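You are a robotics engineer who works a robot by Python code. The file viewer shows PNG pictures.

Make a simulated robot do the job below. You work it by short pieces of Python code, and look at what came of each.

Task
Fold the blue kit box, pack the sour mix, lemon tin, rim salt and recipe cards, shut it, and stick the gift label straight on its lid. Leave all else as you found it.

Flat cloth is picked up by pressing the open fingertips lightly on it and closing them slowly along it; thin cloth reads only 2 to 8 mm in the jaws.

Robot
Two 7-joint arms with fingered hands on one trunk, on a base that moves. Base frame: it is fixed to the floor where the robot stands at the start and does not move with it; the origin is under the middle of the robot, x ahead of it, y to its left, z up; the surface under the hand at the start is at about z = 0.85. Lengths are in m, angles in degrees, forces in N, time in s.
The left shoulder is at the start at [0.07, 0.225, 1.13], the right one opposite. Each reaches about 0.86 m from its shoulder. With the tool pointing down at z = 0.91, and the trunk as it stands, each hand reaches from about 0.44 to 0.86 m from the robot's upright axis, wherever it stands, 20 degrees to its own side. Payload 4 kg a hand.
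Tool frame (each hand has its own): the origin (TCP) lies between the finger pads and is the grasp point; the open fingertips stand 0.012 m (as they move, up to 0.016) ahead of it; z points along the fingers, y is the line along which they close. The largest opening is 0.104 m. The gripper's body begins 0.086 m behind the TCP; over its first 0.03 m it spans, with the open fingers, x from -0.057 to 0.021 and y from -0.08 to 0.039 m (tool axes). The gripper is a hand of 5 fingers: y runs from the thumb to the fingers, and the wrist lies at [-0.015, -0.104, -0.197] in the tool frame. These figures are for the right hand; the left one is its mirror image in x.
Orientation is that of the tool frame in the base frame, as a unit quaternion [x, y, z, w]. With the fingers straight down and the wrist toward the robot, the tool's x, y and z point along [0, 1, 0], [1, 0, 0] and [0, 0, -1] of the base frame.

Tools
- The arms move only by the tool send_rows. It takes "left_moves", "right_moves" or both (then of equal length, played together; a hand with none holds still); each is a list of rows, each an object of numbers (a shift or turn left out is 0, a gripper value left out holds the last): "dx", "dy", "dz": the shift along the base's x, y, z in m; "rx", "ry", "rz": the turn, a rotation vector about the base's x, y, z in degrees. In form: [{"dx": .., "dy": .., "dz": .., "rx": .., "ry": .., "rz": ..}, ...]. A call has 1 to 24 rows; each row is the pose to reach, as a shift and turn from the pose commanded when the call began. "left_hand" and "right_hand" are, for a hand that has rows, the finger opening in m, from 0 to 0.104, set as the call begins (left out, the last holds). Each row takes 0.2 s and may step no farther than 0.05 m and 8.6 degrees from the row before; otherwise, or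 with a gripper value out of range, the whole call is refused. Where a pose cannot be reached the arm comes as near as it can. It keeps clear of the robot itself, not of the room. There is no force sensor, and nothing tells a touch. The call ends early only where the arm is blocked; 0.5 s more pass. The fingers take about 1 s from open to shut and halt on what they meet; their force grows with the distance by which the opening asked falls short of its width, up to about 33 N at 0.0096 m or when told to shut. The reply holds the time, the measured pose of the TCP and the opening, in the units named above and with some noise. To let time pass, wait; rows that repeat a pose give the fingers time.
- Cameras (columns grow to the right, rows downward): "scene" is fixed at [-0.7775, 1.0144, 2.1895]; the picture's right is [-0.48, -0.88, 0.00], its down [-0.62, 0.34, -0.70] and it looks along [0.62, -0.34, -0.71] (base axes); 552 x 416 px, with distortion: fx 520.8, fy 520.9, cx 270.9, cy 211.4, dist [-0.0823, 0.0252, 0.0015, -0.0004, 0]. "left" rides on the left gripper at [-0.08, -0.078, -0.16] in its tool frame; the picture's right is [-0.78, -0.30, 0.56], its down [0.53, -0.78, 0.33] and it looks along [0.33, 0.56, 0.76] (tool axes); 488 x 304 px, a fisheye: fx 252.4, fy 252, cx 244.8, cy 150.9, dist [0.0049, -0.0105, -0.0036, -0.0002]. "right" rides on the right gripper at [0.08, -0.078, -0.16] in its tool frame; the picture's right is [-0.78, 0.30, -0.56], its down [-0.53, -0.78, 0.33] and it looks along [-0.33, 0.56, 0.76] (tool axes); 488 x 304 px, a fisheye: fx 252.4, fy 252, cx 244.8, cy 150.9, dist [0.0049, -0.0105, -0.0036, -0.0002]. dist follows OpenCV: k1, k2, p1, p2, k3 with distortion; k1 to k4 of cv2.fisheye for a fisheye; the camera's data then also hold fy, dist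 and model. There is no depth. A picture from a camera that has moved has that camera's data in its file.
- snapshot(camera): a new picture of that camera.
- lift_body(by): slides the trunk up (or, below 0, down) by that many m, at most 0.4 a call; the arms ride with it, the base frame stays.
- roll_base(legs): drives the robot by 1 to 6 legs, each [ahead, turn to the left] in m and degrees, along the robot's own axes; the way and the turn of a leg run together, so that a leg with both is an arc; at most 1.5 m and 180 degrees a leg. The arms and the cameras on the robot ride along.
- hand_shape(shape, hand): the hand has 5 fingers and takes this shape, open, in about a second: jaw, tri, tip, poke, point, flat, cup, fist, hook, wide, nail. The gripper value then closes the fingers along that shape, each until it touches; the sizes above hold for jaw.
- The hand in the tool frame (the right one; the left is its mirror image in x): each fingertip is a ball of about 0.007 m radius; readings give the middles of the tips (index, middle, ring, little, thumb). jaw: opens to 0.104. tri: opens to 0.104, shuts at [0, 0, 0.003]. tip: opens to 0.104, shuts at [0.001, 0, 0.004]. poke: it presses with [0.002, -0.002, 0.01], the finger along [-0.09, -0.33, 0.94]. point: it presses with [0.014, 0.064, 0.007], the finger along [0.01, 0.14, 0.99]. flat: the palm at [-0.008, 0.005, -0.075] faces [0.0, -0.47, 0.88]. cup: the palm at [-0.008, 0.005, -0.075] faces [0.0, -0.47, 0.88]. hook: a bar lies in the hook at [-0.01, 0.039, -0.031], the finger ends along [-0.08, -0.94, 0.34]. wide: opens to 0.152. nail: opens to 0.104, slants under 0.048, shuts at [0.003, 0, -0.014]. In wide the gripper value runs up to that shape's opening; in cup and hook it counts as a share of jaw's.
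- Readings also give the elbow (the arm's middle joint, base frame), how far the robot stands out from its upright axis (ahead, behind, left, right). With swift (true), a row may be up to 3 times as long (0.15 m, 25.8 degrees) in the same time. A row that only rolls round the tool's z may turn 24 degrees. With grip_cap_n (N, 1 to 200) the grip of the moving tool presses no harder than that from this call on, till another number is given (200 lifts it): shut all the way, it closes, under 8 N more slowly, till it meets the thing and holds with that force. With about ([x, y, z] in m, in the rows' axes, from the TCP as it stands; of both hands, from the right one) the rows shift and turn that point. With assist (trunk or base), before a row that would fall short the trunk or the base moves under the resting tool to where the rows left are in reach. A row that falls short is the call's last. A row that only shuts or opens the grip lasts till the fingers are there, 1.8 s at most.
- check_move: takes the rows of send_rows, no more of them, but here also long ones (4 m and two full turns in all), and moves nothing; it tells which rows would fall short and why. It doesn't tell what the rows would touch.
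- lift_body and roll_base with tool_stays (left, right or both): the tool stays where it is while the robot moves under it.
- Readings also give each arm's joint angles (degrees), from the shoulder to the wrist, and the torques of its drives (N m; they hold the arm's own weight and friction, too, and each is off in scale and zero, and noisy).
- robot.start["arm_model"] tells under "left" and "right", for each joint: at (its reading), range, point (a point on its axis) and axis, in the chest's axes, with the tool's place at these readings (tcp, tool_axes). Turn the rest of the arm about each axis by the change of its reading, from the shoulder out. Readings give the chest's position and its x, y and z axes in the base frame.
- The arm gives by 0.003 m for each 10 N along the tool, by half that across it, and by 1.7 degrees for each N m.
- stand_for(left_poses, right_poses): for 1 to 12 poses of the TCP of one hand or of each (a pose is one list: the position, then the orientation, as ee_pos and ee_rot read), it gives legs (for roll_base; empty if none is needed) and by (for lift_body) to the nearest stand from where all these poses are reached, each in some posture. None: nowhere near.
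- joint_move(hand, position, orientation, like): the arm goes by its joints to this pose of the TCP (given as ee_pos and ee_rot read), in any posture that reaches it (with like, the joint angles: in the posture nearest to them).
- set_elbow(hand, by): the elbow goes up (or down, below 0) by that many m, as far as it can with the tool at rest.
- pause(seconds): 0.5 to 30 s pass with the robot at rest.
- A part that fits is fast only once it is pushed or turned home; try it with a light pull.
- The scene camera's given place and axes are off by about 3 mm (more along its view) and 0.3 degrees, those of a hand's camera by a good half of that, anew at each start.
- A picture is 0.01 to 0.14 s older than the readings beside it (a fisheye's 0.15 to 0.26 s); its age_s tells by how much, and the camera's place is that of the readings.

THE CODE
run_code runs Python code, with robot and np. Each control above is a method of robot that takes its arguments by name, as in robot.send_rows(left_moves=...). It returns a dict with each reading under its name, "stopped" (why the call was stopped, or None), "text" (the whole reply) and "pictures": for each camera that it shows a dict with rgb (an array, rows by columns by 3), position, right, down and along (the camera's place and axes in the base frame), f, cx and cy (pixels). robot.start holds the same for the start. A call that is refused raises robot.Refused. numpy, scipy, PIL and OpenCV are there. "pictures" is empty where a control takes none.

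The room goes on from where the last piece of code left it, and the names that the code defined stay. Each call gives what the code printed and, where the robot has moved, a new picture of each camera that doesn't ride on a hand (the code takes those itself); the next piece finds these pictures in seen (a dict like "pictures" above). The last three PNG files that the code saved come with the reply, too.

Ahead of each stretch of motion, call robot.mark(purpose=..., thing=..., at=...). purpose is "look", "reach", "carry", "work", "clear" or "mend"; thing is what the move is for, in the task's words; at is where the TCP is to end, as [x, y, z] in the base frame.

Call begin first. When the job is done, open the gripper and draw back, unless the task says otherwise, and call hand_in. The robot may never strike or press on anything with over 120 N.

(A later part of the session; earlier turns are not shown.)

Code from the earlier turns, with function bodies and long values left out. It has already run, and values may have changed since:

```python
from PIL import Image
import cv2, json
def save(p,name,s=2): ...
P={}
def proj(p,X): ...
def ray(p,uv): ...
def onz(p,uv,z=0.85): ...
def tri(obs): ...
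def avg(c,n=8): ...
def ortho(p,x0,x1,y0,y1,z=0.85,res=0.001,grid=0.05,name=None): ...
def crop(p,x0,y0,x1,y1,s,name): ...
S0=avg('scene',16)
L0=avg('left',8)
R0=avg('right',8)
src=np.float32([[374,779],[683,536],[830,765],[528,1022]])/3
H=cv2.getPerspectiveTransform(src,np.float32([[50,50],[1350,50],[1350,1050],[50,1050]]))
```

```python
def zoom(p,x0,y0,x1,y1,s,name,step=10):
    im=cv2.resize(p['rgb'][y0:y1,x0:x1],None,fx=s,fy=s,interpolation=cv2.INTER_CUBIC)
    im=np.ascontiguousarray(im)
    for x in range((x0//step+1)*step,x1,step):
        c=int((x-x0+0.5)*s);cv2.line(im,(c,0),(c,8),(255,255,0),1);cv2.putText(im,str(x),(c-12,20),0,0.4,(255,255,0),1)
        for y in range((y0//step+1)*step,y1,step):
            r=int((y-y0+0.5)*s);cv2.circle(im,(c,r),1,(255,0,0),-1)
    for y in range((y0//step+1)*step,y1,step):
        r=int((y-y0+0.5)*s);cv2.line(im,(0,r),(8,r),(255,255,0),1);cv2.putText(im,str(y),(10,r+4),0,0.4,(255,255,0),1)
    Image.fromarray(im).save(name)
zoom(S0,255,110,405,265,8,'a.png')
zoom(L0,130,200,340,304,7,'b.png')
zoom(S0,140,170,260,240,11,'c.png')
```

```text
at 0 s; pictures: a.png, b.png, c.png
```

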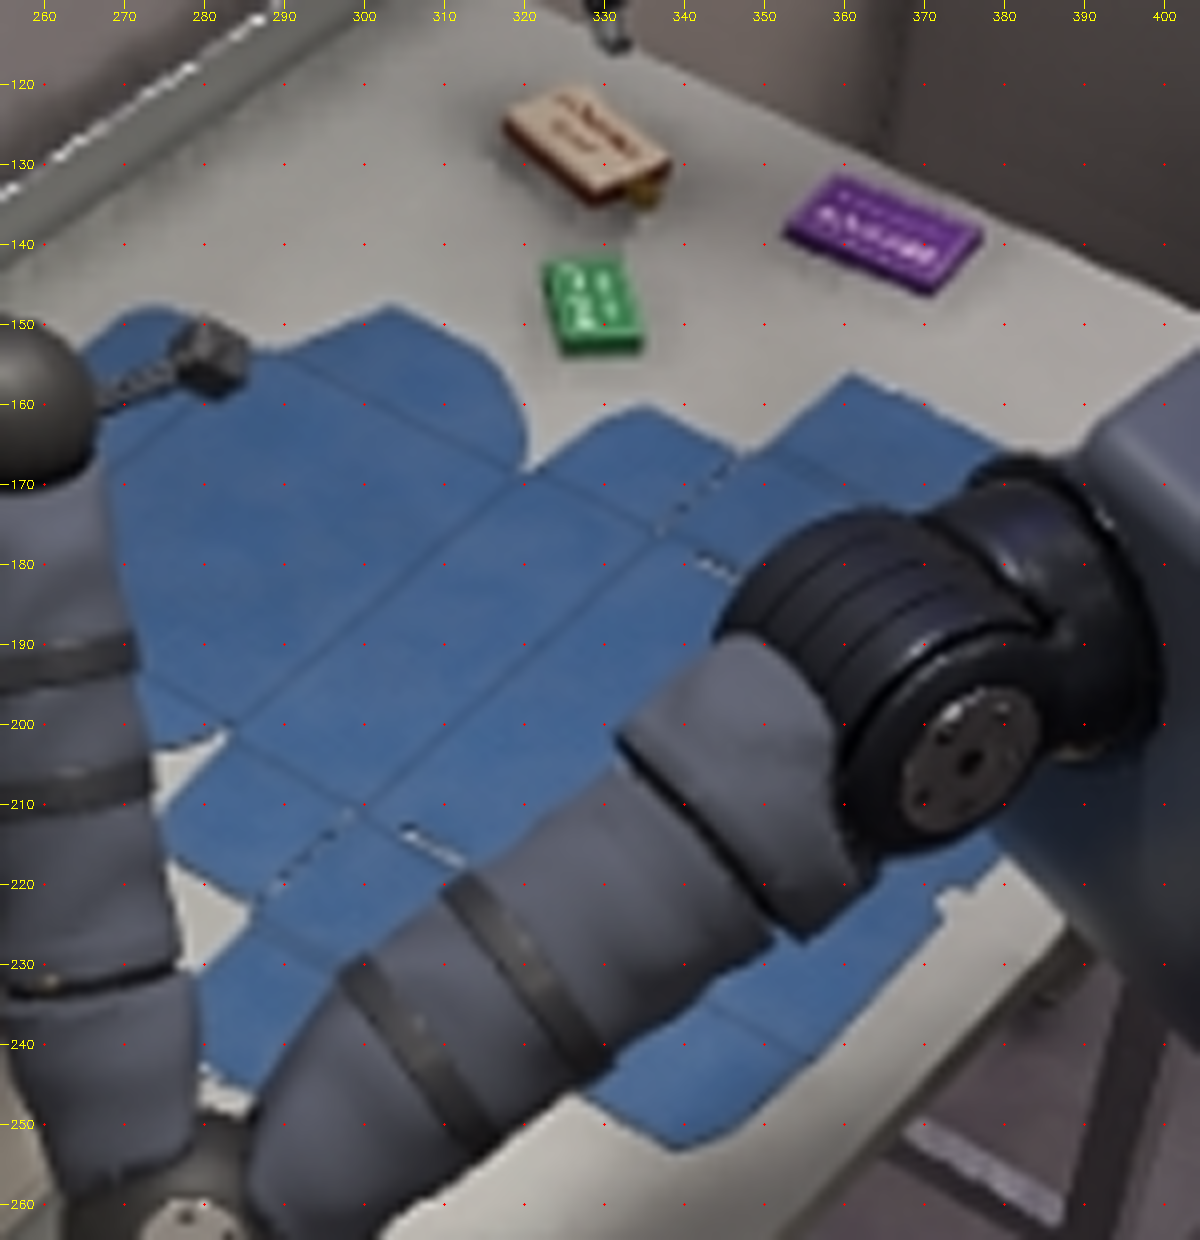

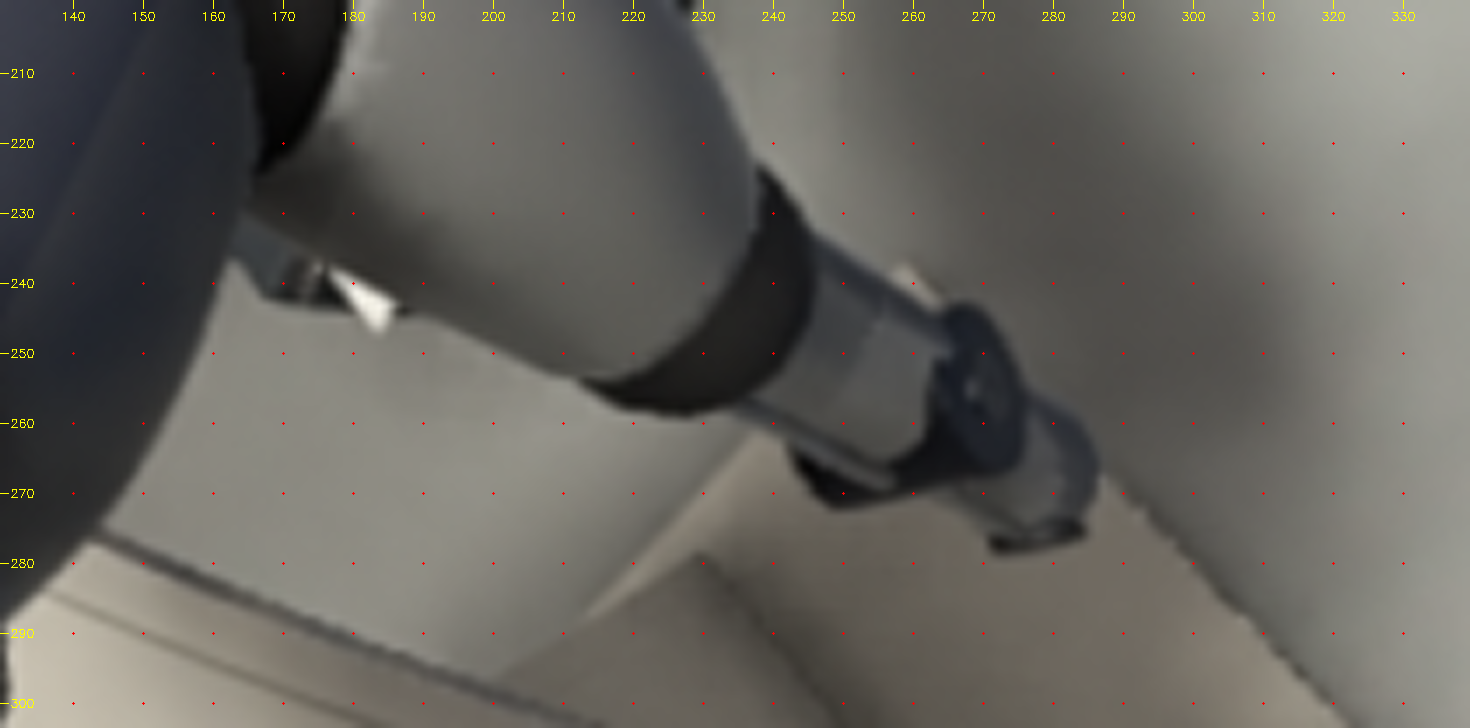

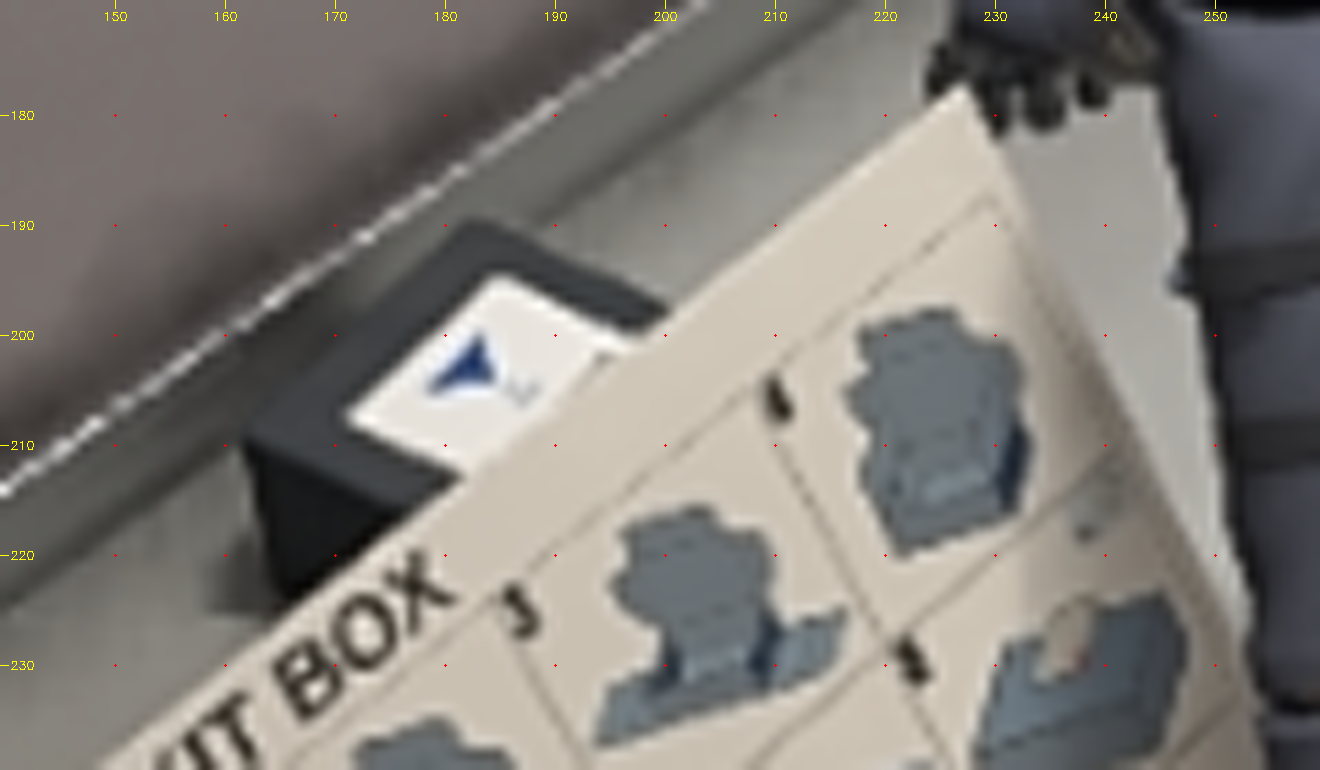

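```python
np.set_printoptions(precision=4,suppress=True,linewidth=160)
f=lambda u,v:((u+.5)/3-.5,(v+.5)/3-.5)
print(tri([(S0,(320.3,168.3)),(L0,f(1391,69)),(R0,f(260,813))]))
print(tri([(S0,(283.3,200.2)),(L0,f(1228,392))]))
print(tri([(S0,(299.3,210.7)),(L0,f(1363,502))]))
print(tri([(S0,(303.5,147.7)),(R0,f(416,561))]))
print('board BL',onz(S0,(176,340.5)),'back foot',onz(S0,(133,307)), 'bottom edge pt',onz(S0,(261.5,258.5)))
print('left cam foot',onz(L0,[(259,237),(322,303),(213,288),(229.5,278.5)]))
for z in [1.1,1.15,1.2,1.25]:
    print(z,onz(S0,[(227,177.3),(124.5,259.5)],z).ravel())
print('tin',onz(S0,(129.5,269),0.87))
print('table corners',onz(S0,[(56,286),(207,415),(312,106),(408,150)]))
print('label',tri([(S0,(185,194.3)),(L0,(184,247))]))
for z in [0.9,0.92,0.94]: print(z,onz(S0,[(185,194.3),(171,207.3),(183,189.5),(161.5,209.5)],z).ravel(), onz(L0,(184,247),z))
print(onz(S0,(165.5,224)))
```

```text
(array([0.501 , 0.0897, 0.8538]), [array([0.5, 0.2]), array([ 0.4, -0.5]), array([-1.1, -2.1])])
(array([0.4153, 0.3073, 0.8536]), [array([ 0.4, -0. ]), array([-1.1,  0.2])])
(array([0.3398, 0.2845, 0.8542]), [array([ 0.2, -0.1]), array([-0.6,  0.3])])
(array([0.6442, 0.0777, 0.853 ]), [array([1. , 0.2]), array([-1. , -2.8])])
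board BL [[0.0565 0.8742 0.85  ]] back foot [[0.2297 0.9481 0.85  ]] bottom edge pt [[0.2111 0.5088 0.85  ]]
left cam foot [[0.3952 0.5636 0.85  ]
 [0.2721 0.5106 0.85  ]
 [0.3475 0.6756 0.85  ]
 [0.3533 0.6373 0.85  ]]
1.1 [0.3717 0.5432 1.1    0.2017 0.9318 1.1   ]
1.15 [0.3189 0.5648 1.15   0.1567 0.9356 1.15  ]
1.2 [0.2662 0.5865 1.2    0.1118 0.9394 1.2   ]
1.25 [0.2134 0.6081 1.25   0.0668 0.9432 1.25  ]
tin [[0.362  0.9123 0.87  ]]
table corners [[ 0.4257  1.1432  0.85  ]
 [-0.1921  0.8857  0.85  ]
 [ 0.8946 -0.1151  0.85  ]
 [ 0.4317 -0.2952  0.85  ]]
label (array([0.4329, 0.6436, 0.9711]), [array([ 9.3, 10.9]), array([-28.8, -21. ])])
0.9 [0.572  0.6297 0.9    0.5335 0.6984 0.9    0.5994 0.6264 0.9    0.5393 0.7318 0.9   ] [[0.4167 0.6685 0.9   ]]
0.92 [0.551  0.6356 0.92   0.5132 0.7033 0.92   0.578  0.6325 0.92   0.5189 0.7362 0.92  ] [[0.4084 0.6486 0.92  ]]
0.94 [0.5301 0.6416 0.94   0.4928 0.7082 0.94   0.5567 0.6385 0.94   0.4985 0.7405 0.94  ] [[0.4001 0.6286 0.94  ]]
[[0.5144 0.7338 0.85  ]]
at 0 s; pictures: none, as the robot has not moved
```

```python
from scipy.spatial.transform import Rotation as Rot, Slerp
from scipy.optimize import least_squares
AM=robot.start['arm_model']
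def fk(h,q):
    m=AM[h];R=np.eye(3);t=np.zeros(3);pts=[]
    for i in range(7):
        a=np.array(m['axis'][i]);a/=np.linalg.norm(a);p=np.array(m['point'][i])
        pts.append(R@p+t)
        Ri=Rot.from_rotvec(a*np.radians(q[i]-m['at'][i])).as_matrix()
        t=t+R@(p-Ri@p);R=R@Ri
    return R@np.array(m['tcp'])+t, R@np.array(m['tool_axes']).T, np.array(pts)
def ik(h,pos,R,q0,w=0.0005):
    rg=np.array(AM[h]['range']);q0=np.clip(np.array(q0,float),rg[:,0]+3.1,rg[:,1]-3.1)
    def res(q):
        p,Rq,_=fk(h,q)
        return np.r_[(p-pos)*10,Rot.from_matrix(Rq@R.T).as_rotvec()*2,w*np.radians(q-q0)*10]
    s=least_squares(res,q0,bounds=(rg[:,0]+3,rg[:,1]-3),x_scale=50,max_nfev=60)
    e=res(s.x)
    return s.x,np.linalg.norm(e[:3])/10,np.degrees(np.linalg.norm(e[3:6])/2)
def Rz(a): return Rot.from_euler('z',a,degrees=True).as_matrix()
def Ry(a): return Rot.from_euler('y',a,degrees=True).as_matrix()
def Rx(a): return Rot.from_euler('x',a,degrees=True).as_matrix()
RD=np.array([[0,1,0],[1,0,0],[0,0,-1.]]).T
def ori(yaw=0,pitch=0,roll=0):
    # pitch>0: fingers point forward (wrist low); roll about the forward axis
    return Rz(yaw)@Rx(roll)@Ry(-pitch)@RD
# blank frame
A=np.array([0.4153,0.3073]);B=np.array([0.501,0.0897])
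th=np.degrees(np.arctan2((B-A)[0],-(B-A)[1]));print(th)
def orthoB(p,O,th,u0,u1,v0,v1,z=0.853,res=0.0005,grid=0.02,name=None):
    us=np.arange(u1,u0,-res);vs=np.arange(v1,v0,-res)
    U,V=np.meshgrid(us,vs,indexing='ij')
    W=np.stack([U.ravel(),V.ravel(),np.zeros(U.size)],1)@Rz(th).T+np.array([O[0],O[1],z])
    uv=proj(p,W).reshape(*U.shape,2).astype(np.float32)
    im=np.ascontiguousarray(cv2.remap(p['rgb'],uv[...,0],uv[...,1],cv2.INTER_CUBIC))
    if grid:
        ov=im.copy()
        for x in np.arange(np.ceil(u0/grid)*grid,u1,grid):
            r=int(round((u1-x)/res));cv2.line(ov,(0,r),(im.shape[1],r),(255,255,0),1)
            for k in (im,ov):cv2.putText(k,'%d'%round(x*1000),(2,r-2),0,0.38,(255,60,60),1)
        for y in np.arange(np.ceil(v0/grid)*grid,v1,grid):
            c=int(round((v1-y)/res));cv2.line(ov,(c,0),(c,im.shape[0]),(255,255,0),1)
            for k in (im,ov):cv2.putText(k,'%d'%round(y*1000),(c+2,12),0,0.38,(255,60,60),1)
        im=cv2.addWeighted(im,0.8,ov,0.2,0)
    if name: Image.fromarray(im).save(name)
    return im
O=(A+B)/2-0.16*Rz(th)[:2,0];print(O)
orthoB(S0,O,th,-0.24,0.48,-0.40,0.42,res=0.0006,name='a.png')
orthoB(L0,O,th,-0.1,0.46,-0.2,0.42,res=0.0005,name='b.png')
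orthoB(R0,O,th,0.08,0.48,-0.42,0.12,res=0.0005,name='c.png')
```

```text
21.496599178890765
[0.3093 0.1399]
at 0 s; pictures: a.png, b.png, c.png
```

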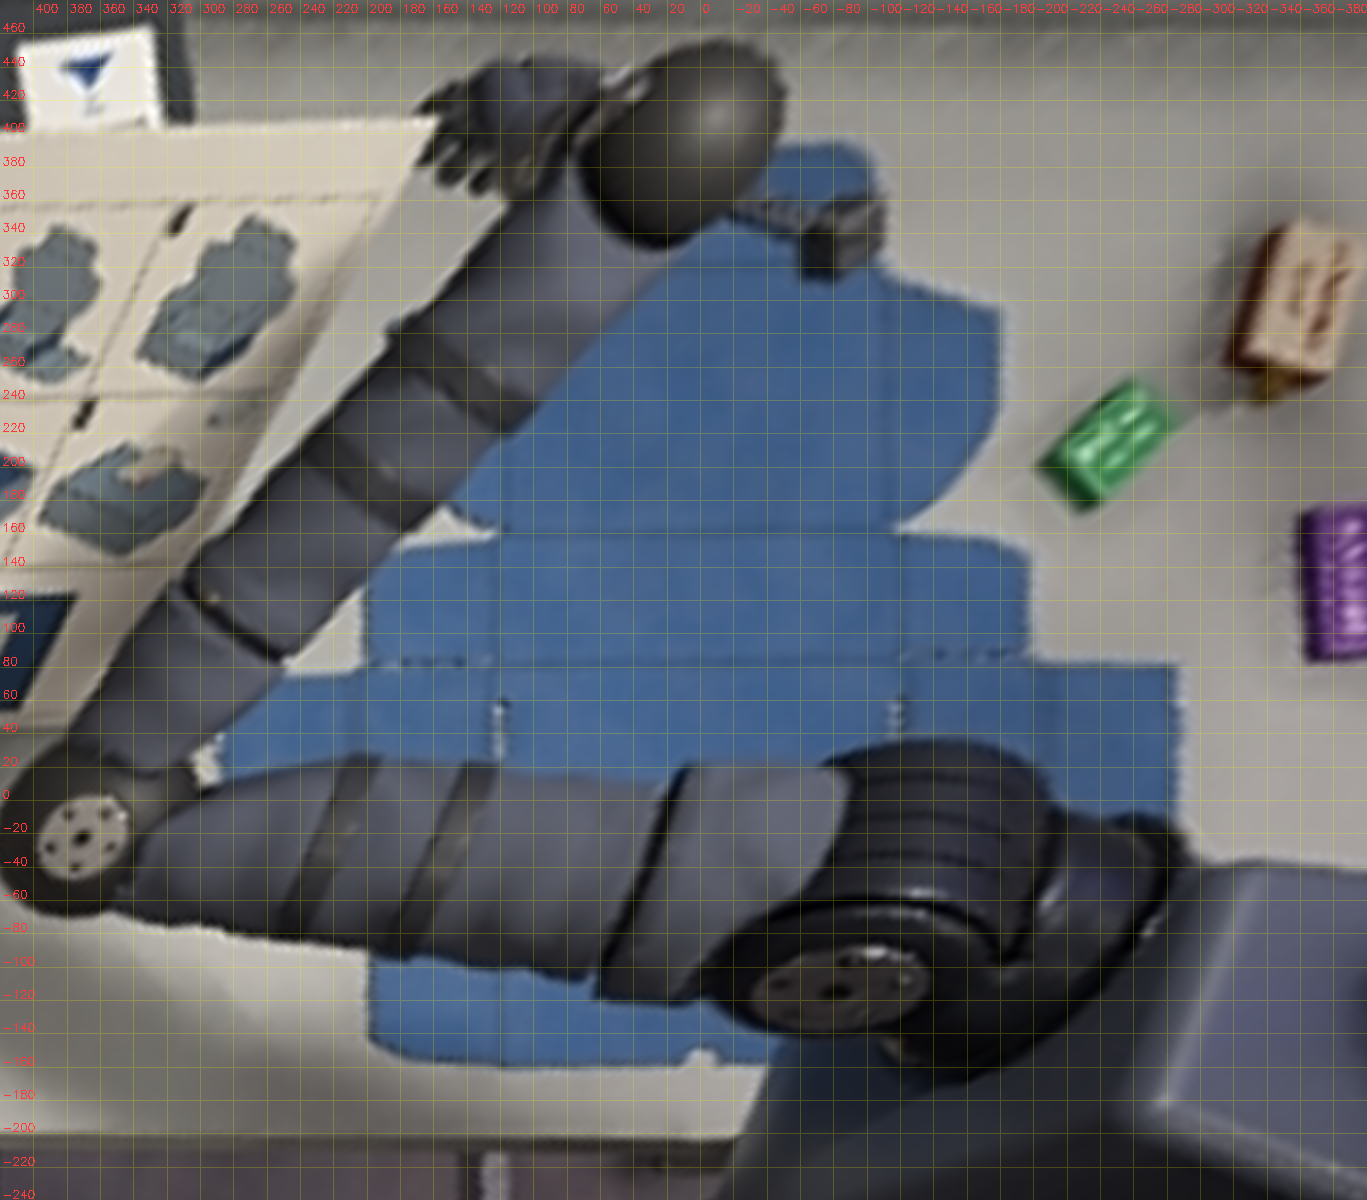

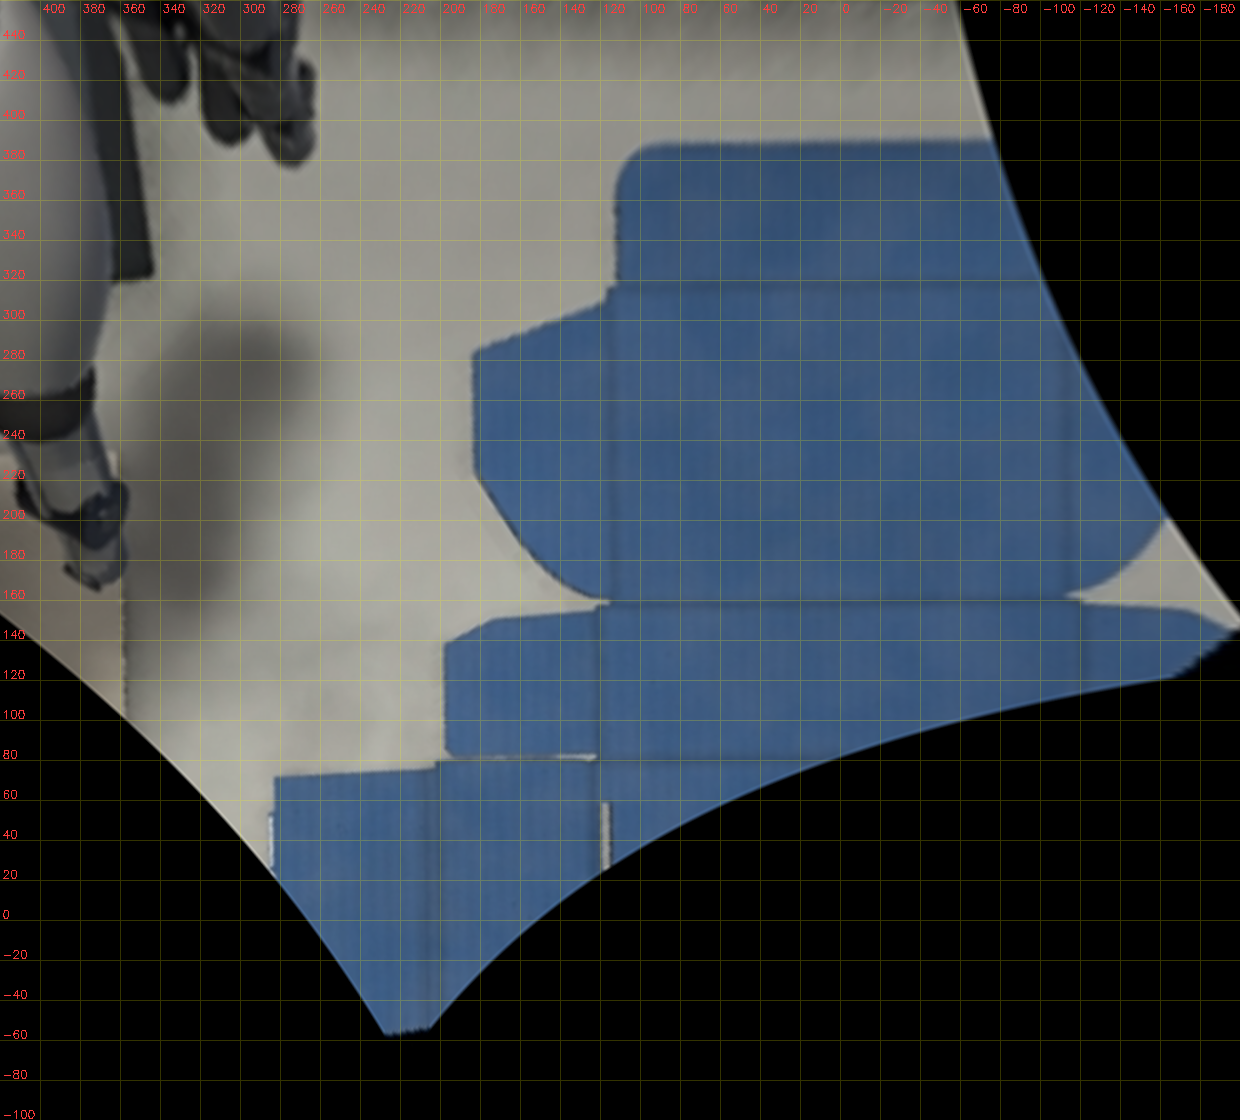

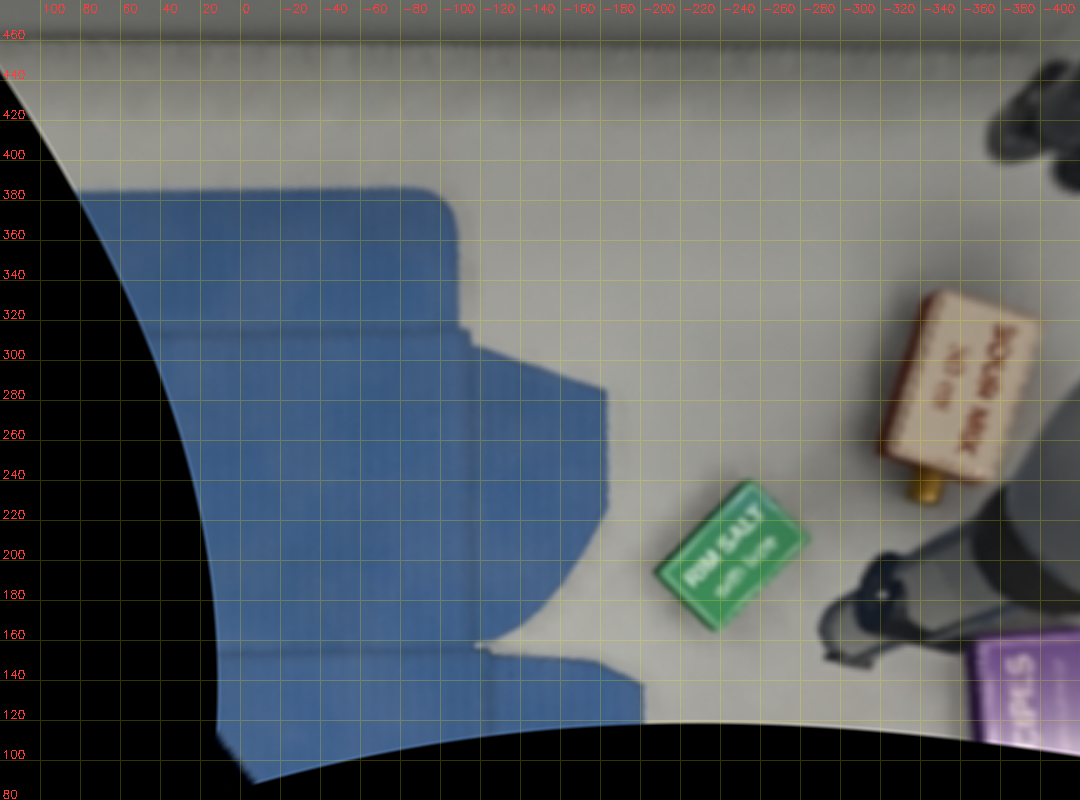

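```python
poses=[((-0.165,-0.05,0.01),0,20),((-0.165,-0.05,0.01),0,45),((-0.04,-0.05,0.07),0,0),((0,-0.05,0.01),30,0),((0,-0.29,0.01),90,30),((0,-0.29,0.01),60,30),((0,-0.08,0.03),90,0),((0,-0.08,0.03),90,-20),
((0.25,-0.19,0.01),70,30),((0.28,-0.35,0.01),60,0),((0.12,-0.39,0.01),80,0),((0.08,-0.05,0.3),30,40),((0.38,-0.05,0.01),10,0)]
seeds=[[30,40,-30,90,-60,60,-40],[40,30,0,80,0,40,0],[20,60,-50,100,-80,80,-20],[60,40,-70,90,-100,80,-90],[30,40,-30,90,60,-60,90]]
def best(h,pos,R):
    out=[]
    for s in seeds:
        s=np.array(s,float)
        if h=='left': s=s*np.array([1,1,-1,1,-1,-1,-1])
        q,e,a=ik(h,pos,R,s)
        if e<0.002 and a<1:
            rg=np.array(AM[h]['range']);out.append((min((q-rg[:,0]).min(),(rg[:,1]-q).min()),q))
    return max(out,key=lambda x:x[0]) if out else (-1,None)
for d in [0.46,0.52,0.58]:
  for H in [1.13,1.23,1.33]:
    print(d,H,[int(best('right',np.array(p)+[d,0,0.85-H],ori(y,pi))[0]) for p,y,pi in poses])
for p,y,pi in poses:
    m,q=best('right',np.array(p)+[0.52,0,0.85-1.25],ori(y,pi))
    if q is not None: print(p,y,pi,q.round(),fk('right',q)[2][3]+[-0.52,0,0.4])
```

```text
0.46 1.13 [-1, 4, 11, 19, 38, 37, 31, 18, 29, -1, 28, 16, -1]
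0.46 1.23 [8, 21, 13, 27, 43, 49, 40, 30, -1, -1, 37, 13, -1]
0.46 1.33 [25, 30, 24, 39, 40, 66, 50, 41, -1, -1, 19, 16, -1]
0.52 1.13 [-1, 6, 18, 31, 32, 49, 35, 22, -1, -1, 24, 29, -1]
0.52 1.23 [12, 23, 17, 38, 37, 60, 45, 29, -1, -1, -1, 25, -1]
0.52 1.33 [28, 34, 30, 51, 19, 62, 53, 40, -1, -1, -1, 28, -1]
0.58 1.13 [6, 10, 25, 42, 24, 62, 43, 33, -1, -1, -1, 42, -1]
0.58 1.23 [17, 26, 24, 50, 20, 66, 52, 36, -1, -1, -1, 39, -1]
0.58 1.33 [34, 37, 36, 46, -1, 45, 45, 37, -1, -1, -1, 41, -1]
(-0.165, -0.05, 0.01) 0 20 [ 12.  29. -76. 129. -37. -90.  74.] [-0.3836 -0.3669  0.1088]
(-0.165, -0.05, 0.01) 0 45 [  3.  29. -80. 117. -74. -81.  90.] [-0.4291 -0.3702  0.1037]
(-0.04, -0.05, 0.07) 0 0 [ 47.  27. -69. 117.  19. -95.  72.] [-0.2234 -0.3577  0.1993]
(0, -0.05, 0.01) 30 0 [ 44.  32. -67. 103.  31. -63.  37.] [-0.2411 -0.3825  0.1979]
(0, -0.29, 0.01) 90 30 [ 58.  50. -85.  51. -24.  78.  63.] [-0.2563 -0.464   0.2789]
(0, -0.29, 0.01) 60 30 [ 30.  63. -56.  80. -29.  42.  79.] [-0.3571 -0.5112  0.2628]
(0, -0.08, 0.03) 90 0 [ 73.  36. -95.  85. -72.  48. 126.] [-0.1852 -0.4044  0.3168]
(0, -0.08, 0.03) 90 -20 [ 55.  24. -63.  84.  67. -83. -39.] [-0.1926 -0.3406  0.2279]
(0.08, -0.05, 0.3) 30 40 [ 55.  38. -50. 118.  25. -52.  42.] [-0.223  -0.4166  0.255 ]
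at 0 s; pictures: none, as the robot has not moved
```

```python
ZT=0.85
last=robot.start
CMD={}
def meas(h,r=None):
    r=r or last
    return np.array(r[h+'_ee_pos'],float),Rot.from_quat(r[h+'_ee_rot']).as_matrix()
def state(n=6):
    rs=[robot.snapshot(camera='scene') for i in range(n)]
    out={}
    for h in ['left','right']:
        out[h]=(np.mean([r[h+'_ee_pos'] for r in rs],0),Rot.from_quat([r[h+'_ee_rot'] for r in rs]).mean().as_matrix())
    return out,rs
def sync(hs=('left','right')):
    global last
    s,rs=state();last=rs[-1]
    for h in hs: CMD[h]=s[h]
r=robot.snapshot(camera='scene');print(r.keys())
BOX={'O':np.array([O[0],O[1],ZT]),'th':21.7}
def W(p): return Rz(BOX['th'])@np.array(p,float)+BOX['O']
def Bx(p): return (np.array(p,float)-BOX['O'])@Rz(BOX['th'])
def WR(R): return Rz(BOX['th'])@R
def PB(p,yaw=0,pitch=0,roll=0): return (W(p),WR(ori(yaw,pitch,roll)))
def interp(way,n,ds,da,ease=True):
    ps=np.array([w[0] for w in way]);Rs=Rot.from_matrix(np.array([w[1] for w in way]))
    c=[max(np.linalg.norm(ps[i+1]-ps[i])/ds,np.degrees((Rs[i+1]*Rs[i].inv()).magnitude())/da,1e-6) for i in range(len(way)-1)]
    s=np.r_[0,np.cumsum(c)]
    if n is None: return max(1,int(np.ceil(s[-1]*(1.2 if ease else 1)-1e-6)))
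    t=np.arange(1,n+1)/n
    if ease: t=t-0.19*np.sin(2*np.pi*t)/(2*np.pi)
    t=np.clip(t*s[-1],0,s[-1]);sl=Slerp(s,Rs)
    return [(np.array([np.interp(x,s,ps[:,k]) for k in range(3)]),sl(x).as_matrix()) for x in t]
def torows(base,ps):
    out=[]
    for p,R in ps:
        d=p-base[0];rv=np.degrees(Rot.from_matrix(R@base[1].T).as_rotvec())
        out.append(dict(dx=float(d[0]),dy=float(d[1]),dz=float(d[2]),rx=float(rv[0]),ry=float(rv[1]),rz=float(rv[2])))
    return out
def eul(R):
    M=Rz(-BOX['th'])@R@RD.T
    a=Rot.from_matrix(M).as_euler('ZXY',degrees=True)
    return np.array([a[0],-a[2],a[1]]).round(1)
def rep(r=None):
    r=r or last
    for h in ['left','right']:
        p,R=meas(h,r)
        print(h,'box',(Bx(p)*1000).round(1),'ypr',eul(R),'err',((Bx(p)-Bx(CMD[h][0]))*1000).round(1),'w',r[h+'_width'],r[h+'_shape'],'q',np.round(r[h+'_joint angles']).astype(int),'elb',(Bx(r[h+'_elbow'])*1000).round())
def go(left=None,right=None,lw=None,rw=None,ds=0.045,da=8,ease=True,check=False,hold=0,quiet=False,**kw):
    global last
    ways={h:[CMD[h]]+(list(w) if isinstance(w,list) else [w]) for h,w in (('left',left),('right',right)) if w is not None}
    n=max(interp(w,None,ds,da,ease) for w in ways.values())
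    paths={h:interp(w,n,ds,da,ease) for h,w in ways.items()}
    for h in paths: paths[h]+= [paths[h][-1]]*hold
    n+=hold
    if check:
        idx=sorted(set(np.linspace(0,n-1,min(n,24)).round().astype(int)))
        r=robot.check_move(**{h+'_moves':torows(CMD[h],[paths[h][i] for i in idx]) for h in paths})
        print(n,'rows;',r['text'] if isinstance(r,dict) else r);return r
    k=int(np.ceil(n/24));m=int(np.ceil(n/k))
    for i in range(0,n,m):
        a={h+'_moves':torows(CMD[h],paths[h][i:i+m]) for h in paths}
        if i==0:
            if lw is not None:a['left_hand']=lw
            if rw is not None:a['right_hand']=rw
        last=robot.send_rows(**a,**kw)
        for h in paths: CMD[h]=paths[h][i:i+m][-1]
        if last['stopped']:
            print('STOPPED',last['stopped']);print(last['text']);sync(list(paths));break
    if not quiet: rep()
    return last
sync();rep()
Lt=(np.array([0.42,0.22,1.03]),ori(-15,0));Rt=(np.array([0.40,-0.16,1.03]),ori(15,10))
go(Lt,Rt,check=True)
```

```text
dict_keys(['stopped', 'text', 'taken', 'pictures'])
Traceback (most recent call last):
  File "code8", line 71, in <module>
    sync();rep()
    ~~~~^^
  File "code8", line 16, in sync
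    s,rs=state();last=rs[-1]
         ~~~~~^^
  File "code8", line 12, in state
    out[h]=(np.mean([r[h+'_ee_pos'] for r in rs],0),Rot.from_quat([r[h+'_ee_rot'] for r in rs]).mean().as_matrix())
                     ~^^^^^^^^^^^^^
KeyError: 'left_ee_pos'
at 0 s; pictures: none, as the robot has not moved
```

```python
print(r['text'],r['taken'])
for c in ['left','right']:
    ps=[robot.snapshot(camera=c)['pictures'][c] for i in range(6)]
    print(np.array([np.r_[p['position'],p['along']] for p in ps]))
for c,p in (('left',L0),('right',R0)):
    t,R=meas(c,robot.start)
    print(c,(p['position']-t)@R,p['right']@R,p['down']@R,p['along']@R)
```

```text
taken 
[[ 0.3019  0.3926  1.1763  0.555   0.3339 -0.7619]
 [ 0.3019  0.3926  1.1763  0.555   0.3339 -0.7619]
 [ 0.3019  0.3926  1.1763  0.555   0.3339 -0.7619]
 [ 0.3019  0.3926  1.1763  0.555   0.3339 -0.7619]
 [ 0.3019  0.3926  1.1763  0.555   0.3339 -0.7619]
 [ 0.3019  0.3926  1.1763  0.555   0.3339 -0.7619]]
[[ 0.5386  0.0963  1.2131  0.5554 -0.334  -0.7615]
 [ 0.5386  0.0963  1.2131  0.5554 -0.334  -0.7615]
 [ 0.5386  0.0963  1.2131  0.5554 -0.334  -0.7615]
 [ 0.5386  0.0963  1.2131  0.5554 -0.334  -0.7615]
 [ 0.5386  0.0963  1.2131  0.5554 -0.334  -0.7615]
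 [ 0.5386  0.0963  1.2131  0.5554 -0.334  -0.7615]]
left [-0.0792 -0.0763 -0.1599] [-0.7767 -0.2959  0.5559] [ 0.534  -0.7774  0.3323] [0.3339 0.555  0.7619]
right [ 0.0809 -0.0786 -0.1604] [-0.7763  0.2962 -0.5565] [-0.5346 -0.7771  0.3323] [-0.334   0.5554  0.7615]
at 0 s; pictures: none, as the robot has not moved
```

```python
MOUNT={}
for c,p in (('left',L0),('right',R0)):
    Rc=np.stack([p['right'],p['down'],p['along']],1)
    Rm=Rot.from_matrix(RD.T@Rc).as_matrix()
    MOUNT[c]=[np.array([-0.0795 if c=='left' else 0.0805,-0.0775 if c=='left' else -0.0783,-0.160]),Rm]
def snap(c): return robot.snapshot(camera=c)['pictures'][c]
def hp(c,p=None):
    p=p or snap(c)
    Rc=Rot.from_matrix(np.stack([p['right'],p['down'],p['along']],1)).as_matrix()
    R=Rc@MOUNT[c][1].T
    return p['position']-R@MOUNT[c][0],R
def sync(hs=('left','right')):
    for h in hs: CMD[h]=hp(h)
LOG=[]
def rep(r=None):
    r=r or last
    for h in ['left','right']:
        p,R=hp(h)
        if h+'_ee_pos' in r: LOG.append((h,(np.array(r[h+'_ee_pos'])-p)@R))
        print(h,'box',(Bx(p)*1000).round(1),'ypr',eul(R),'err',((Bx(p)-Bx(CMD[h][0]))*1000).round(1),'%.1fdeg'%np.degrees(Rot.from_matrix(R@CMD[h][1].T).magnitude()),'w',r[h+'_width'],r[h+'_shape'],'q',np.round(r[h+'_joint angles']).astype(int),'elb',(Bx(r[h+'_elbow'])*1000).round())
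sync();rep()
Lt=(np.array([0.42,0.20,1.0]),ori(-20,0));Rt=(np.array([0.40,-0.14,1.0]),ori(15,10))
c=go(Lt,Rt,check=True)
```

```text
left box [188.  282.8 166.3] ypr [-21.7  -0.    0. ] err [0. 0. 0.] 0.0deg w 0.1035 jaw q [  -5   61   48  123   73 -103   10] elb [-77. 442. 132.]
right box [ 239.9 -229.   203.1] ypr [-21.7   0.    0. ] err [0. 0. 0.] 0.0deg w 0.1036 jaw q [  94   12  -74   82 -123   93 -116] elb [ -72. -411.  310.]
8 rows; right hand would fall short: row 8 (row 8: joint 4 at its end (1 is at the shoulder); short by 0.027 m and 2.0 degrees; the last pose is in reach with the trunk moved by -0.1 m; with assist the robot looks for a place from which the rows are in reach)
left fingertips at the last pose, as now bent (base frame): [[0.472, 0.174, 0.997], [0.479, 0.19, 0.996], [0.486, 0.206, 1.0], [0.488, 0.221, 1.019], [0.364, 0.22, 0.998]]
right fingertips at the last pose, as now bent (base frame): [[0.454, -0.12, 1.008], [0.459, -0.136, 1.007], [0.463, -0.153, 1.011], [0.462, -0.168, 1.029], [0.344, -0.156, 0.988]]
at 0 s; pictures: scene
```

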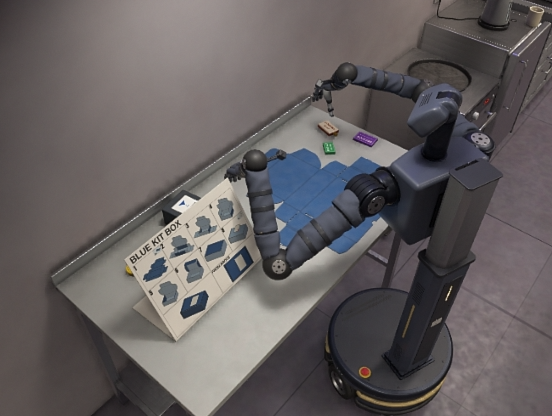

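```python
Lt=(np.array([0.43,0.22,1.0]),ori(-15,0))
robot.mark(purpose='reach',thing='blue kit box',at=list(Lt[0]))
go(Lt,None)
last=robot.lift_body(by=0.15);print(last['stopped'])
last=robot.roll_base(legs=[[-0.17,21.7]]);print(last['text'])
sync();rep()
S1=avg('scene',6);L1=avg('left',4);R1=avg('right',4)
save(L1,'a.png',2);save(R1,'b.png',2)
orthoB(S1,O,21.7,-0.24,0.48,-0.40,0.42,res=0.0007,name='c.png');
```

```text
left box [141.6  29.9 151.2] ypr [-36.7  -0.1   0.1] err [-0.2  0.1  1.2] 0.2deg w 0.1036 jaw q [-24 122  30 137  79 -48  61] elb [ -6. 388. 441.]
right box [ 238.4 -229.8  203.6] ypr [-21.6   0.   -0.2] err [-1.6 -0.7  0.5] 0.2deg w 0.1036 jaw q [  94   12  -74   82 -123   93 -116] elb [ -72. -411.  310.]
None
time_s: 6.8
left_ee_pos: [0.1514, 0.3305, 1.1513]
left_ee_rot: [0.664, 0.748, 0.0, -0.002]
left_width: 0.1036
left_shape: jaw
left_fingertips: [[-0.0058, 0.0575, 0.0032], [0.0106, 0.0591, 0.0042], [0.0278, 0.0607, 0.0003], [0.0434, 0.0568, -0.0195], [0.0007, -0.0594, 0.002]]
left_joint angles: [-23.6, 121.5, 30.4, 136.9, 79.0, -48.1, 60.6]
left_joint torques: [8.41, 6.74, 4.46, -3.45, -0.59, 0.31, 0.04]
left_elbow: [-0.2065, 0.4956, 1.4359]
right_ee_pos: [0.4002, 0.2093, 1.2031]
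right_ee_rot: [0.561, 0.828, 0.0, 0.001]
right_width: 0.1037
right_shape: jaw
right_fingertips: [[0.0059, 0.058, 0.0028], [-0.0104, 0.059, 0.004], [-0.0288, 0.0594, -0.0002], [-0.0429, 0.0574, -0.0185], [0.0003, -0.0591, 0.0019]]
right_joint angles: [93.9, 11.6, -73.8, 81.7, -123.3, 92.8, -115.5]
right_joint torques: [19.49, 0.39, 7.96, -0.61, -0.61, -0.54, 0.16]
right_elbow: [0.3012, -0.1385, 1.308]
trunk travel left (down, up): [-0.775, 0.165]
robot x, y, heading: [-0.1679, -0.0301, 21.7]
stands out: [0.693, 0.27, 0.579, 0.344]
chest position: [-0.1662, -0.0316, 1.2801]
chest axes: [[0.9292, 0.3697, -0.0004], [-0.3697, 0.9292, -0.0001], [0.0003, 0.0003, 1.0]]
left box [-76.7 234.3 301.2] ypr [-14.9  -0.1   0.2] err [0. 0. 0.] 0.0deg w 0.1036 jaw q [-24 122  30 137  79 -48  61] elb [-348.  521.  586.]
right box [111.2  32.7 353. ] ypr [ 0.1 -0.1 -0.1] err [0. 0. 0.] 0.0deg w 0.1037 jaw q [  94   12  -74   82 -123   93 -116] elb [-110. -256.  458.]
at 7 s; pictures: scene, a.png, b.png, c.png
```

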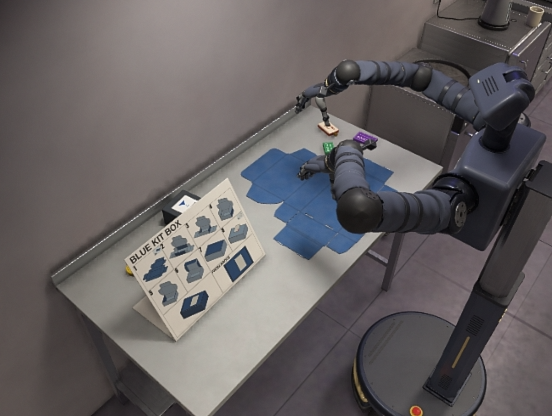

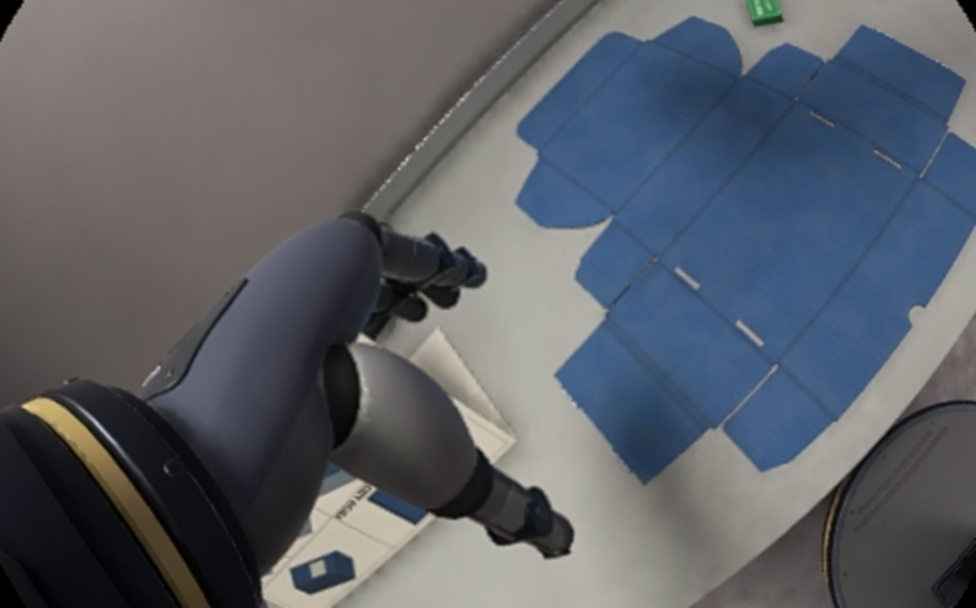

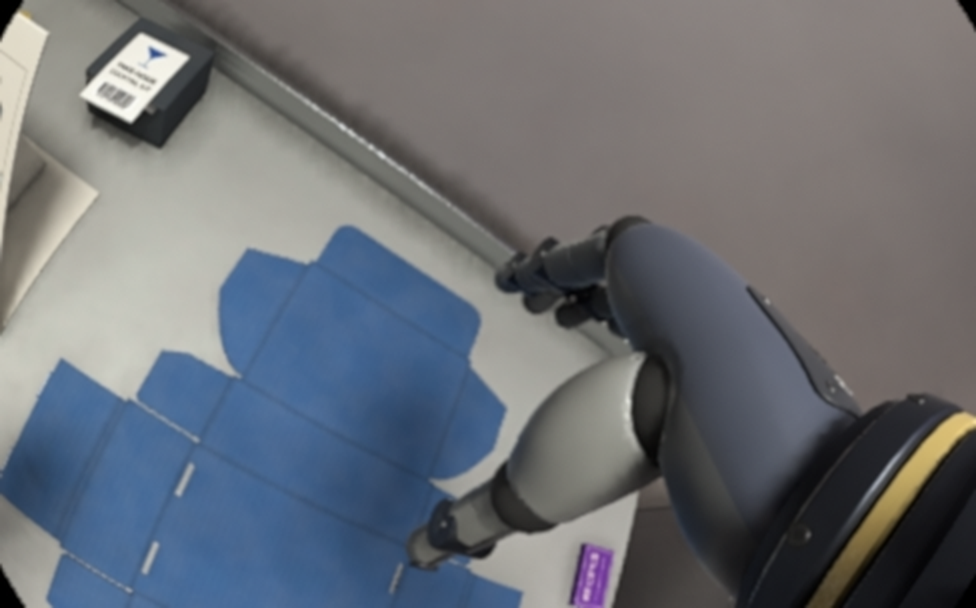

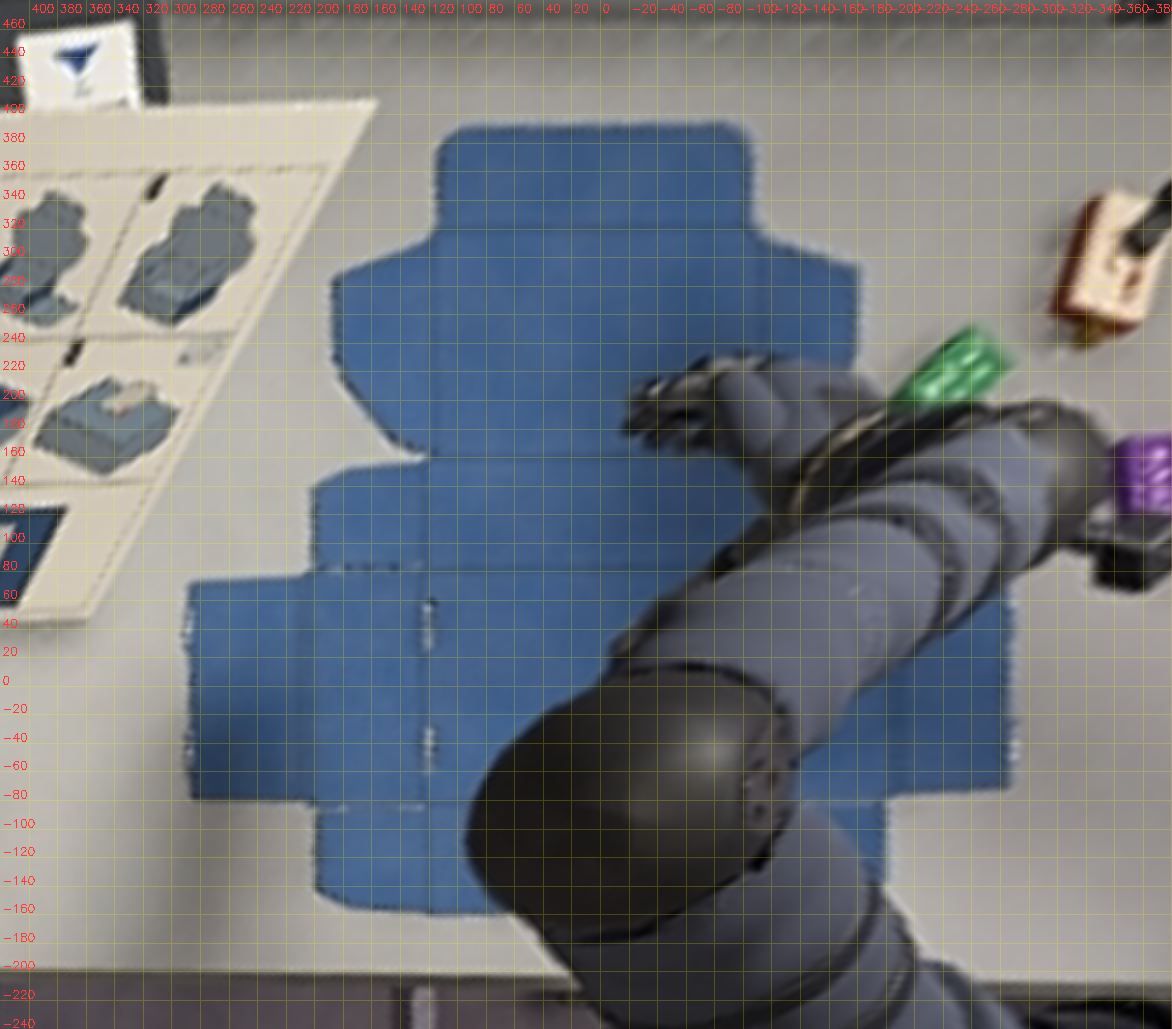

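```python
orthoB(L1,O,21.7,-0.22,0.42,-0.32,0.40,res=0.0005,name='a.png',z=0.852);
orthoB(R1,O,21.7,-0.14,0.48,-0.30,0.52,res=0.0006,name='b.png',z=0.852);
d=np.abs(S1['rgb'].astype(int)-S0['rgb']).sum(2);Image.fromarray(np.clip(d*2,0,255).astype(np.uint8)).resize((1104,832)).save('c.png')
```

```text
at 7 s; pictures: a.png, b.png, c.png
```

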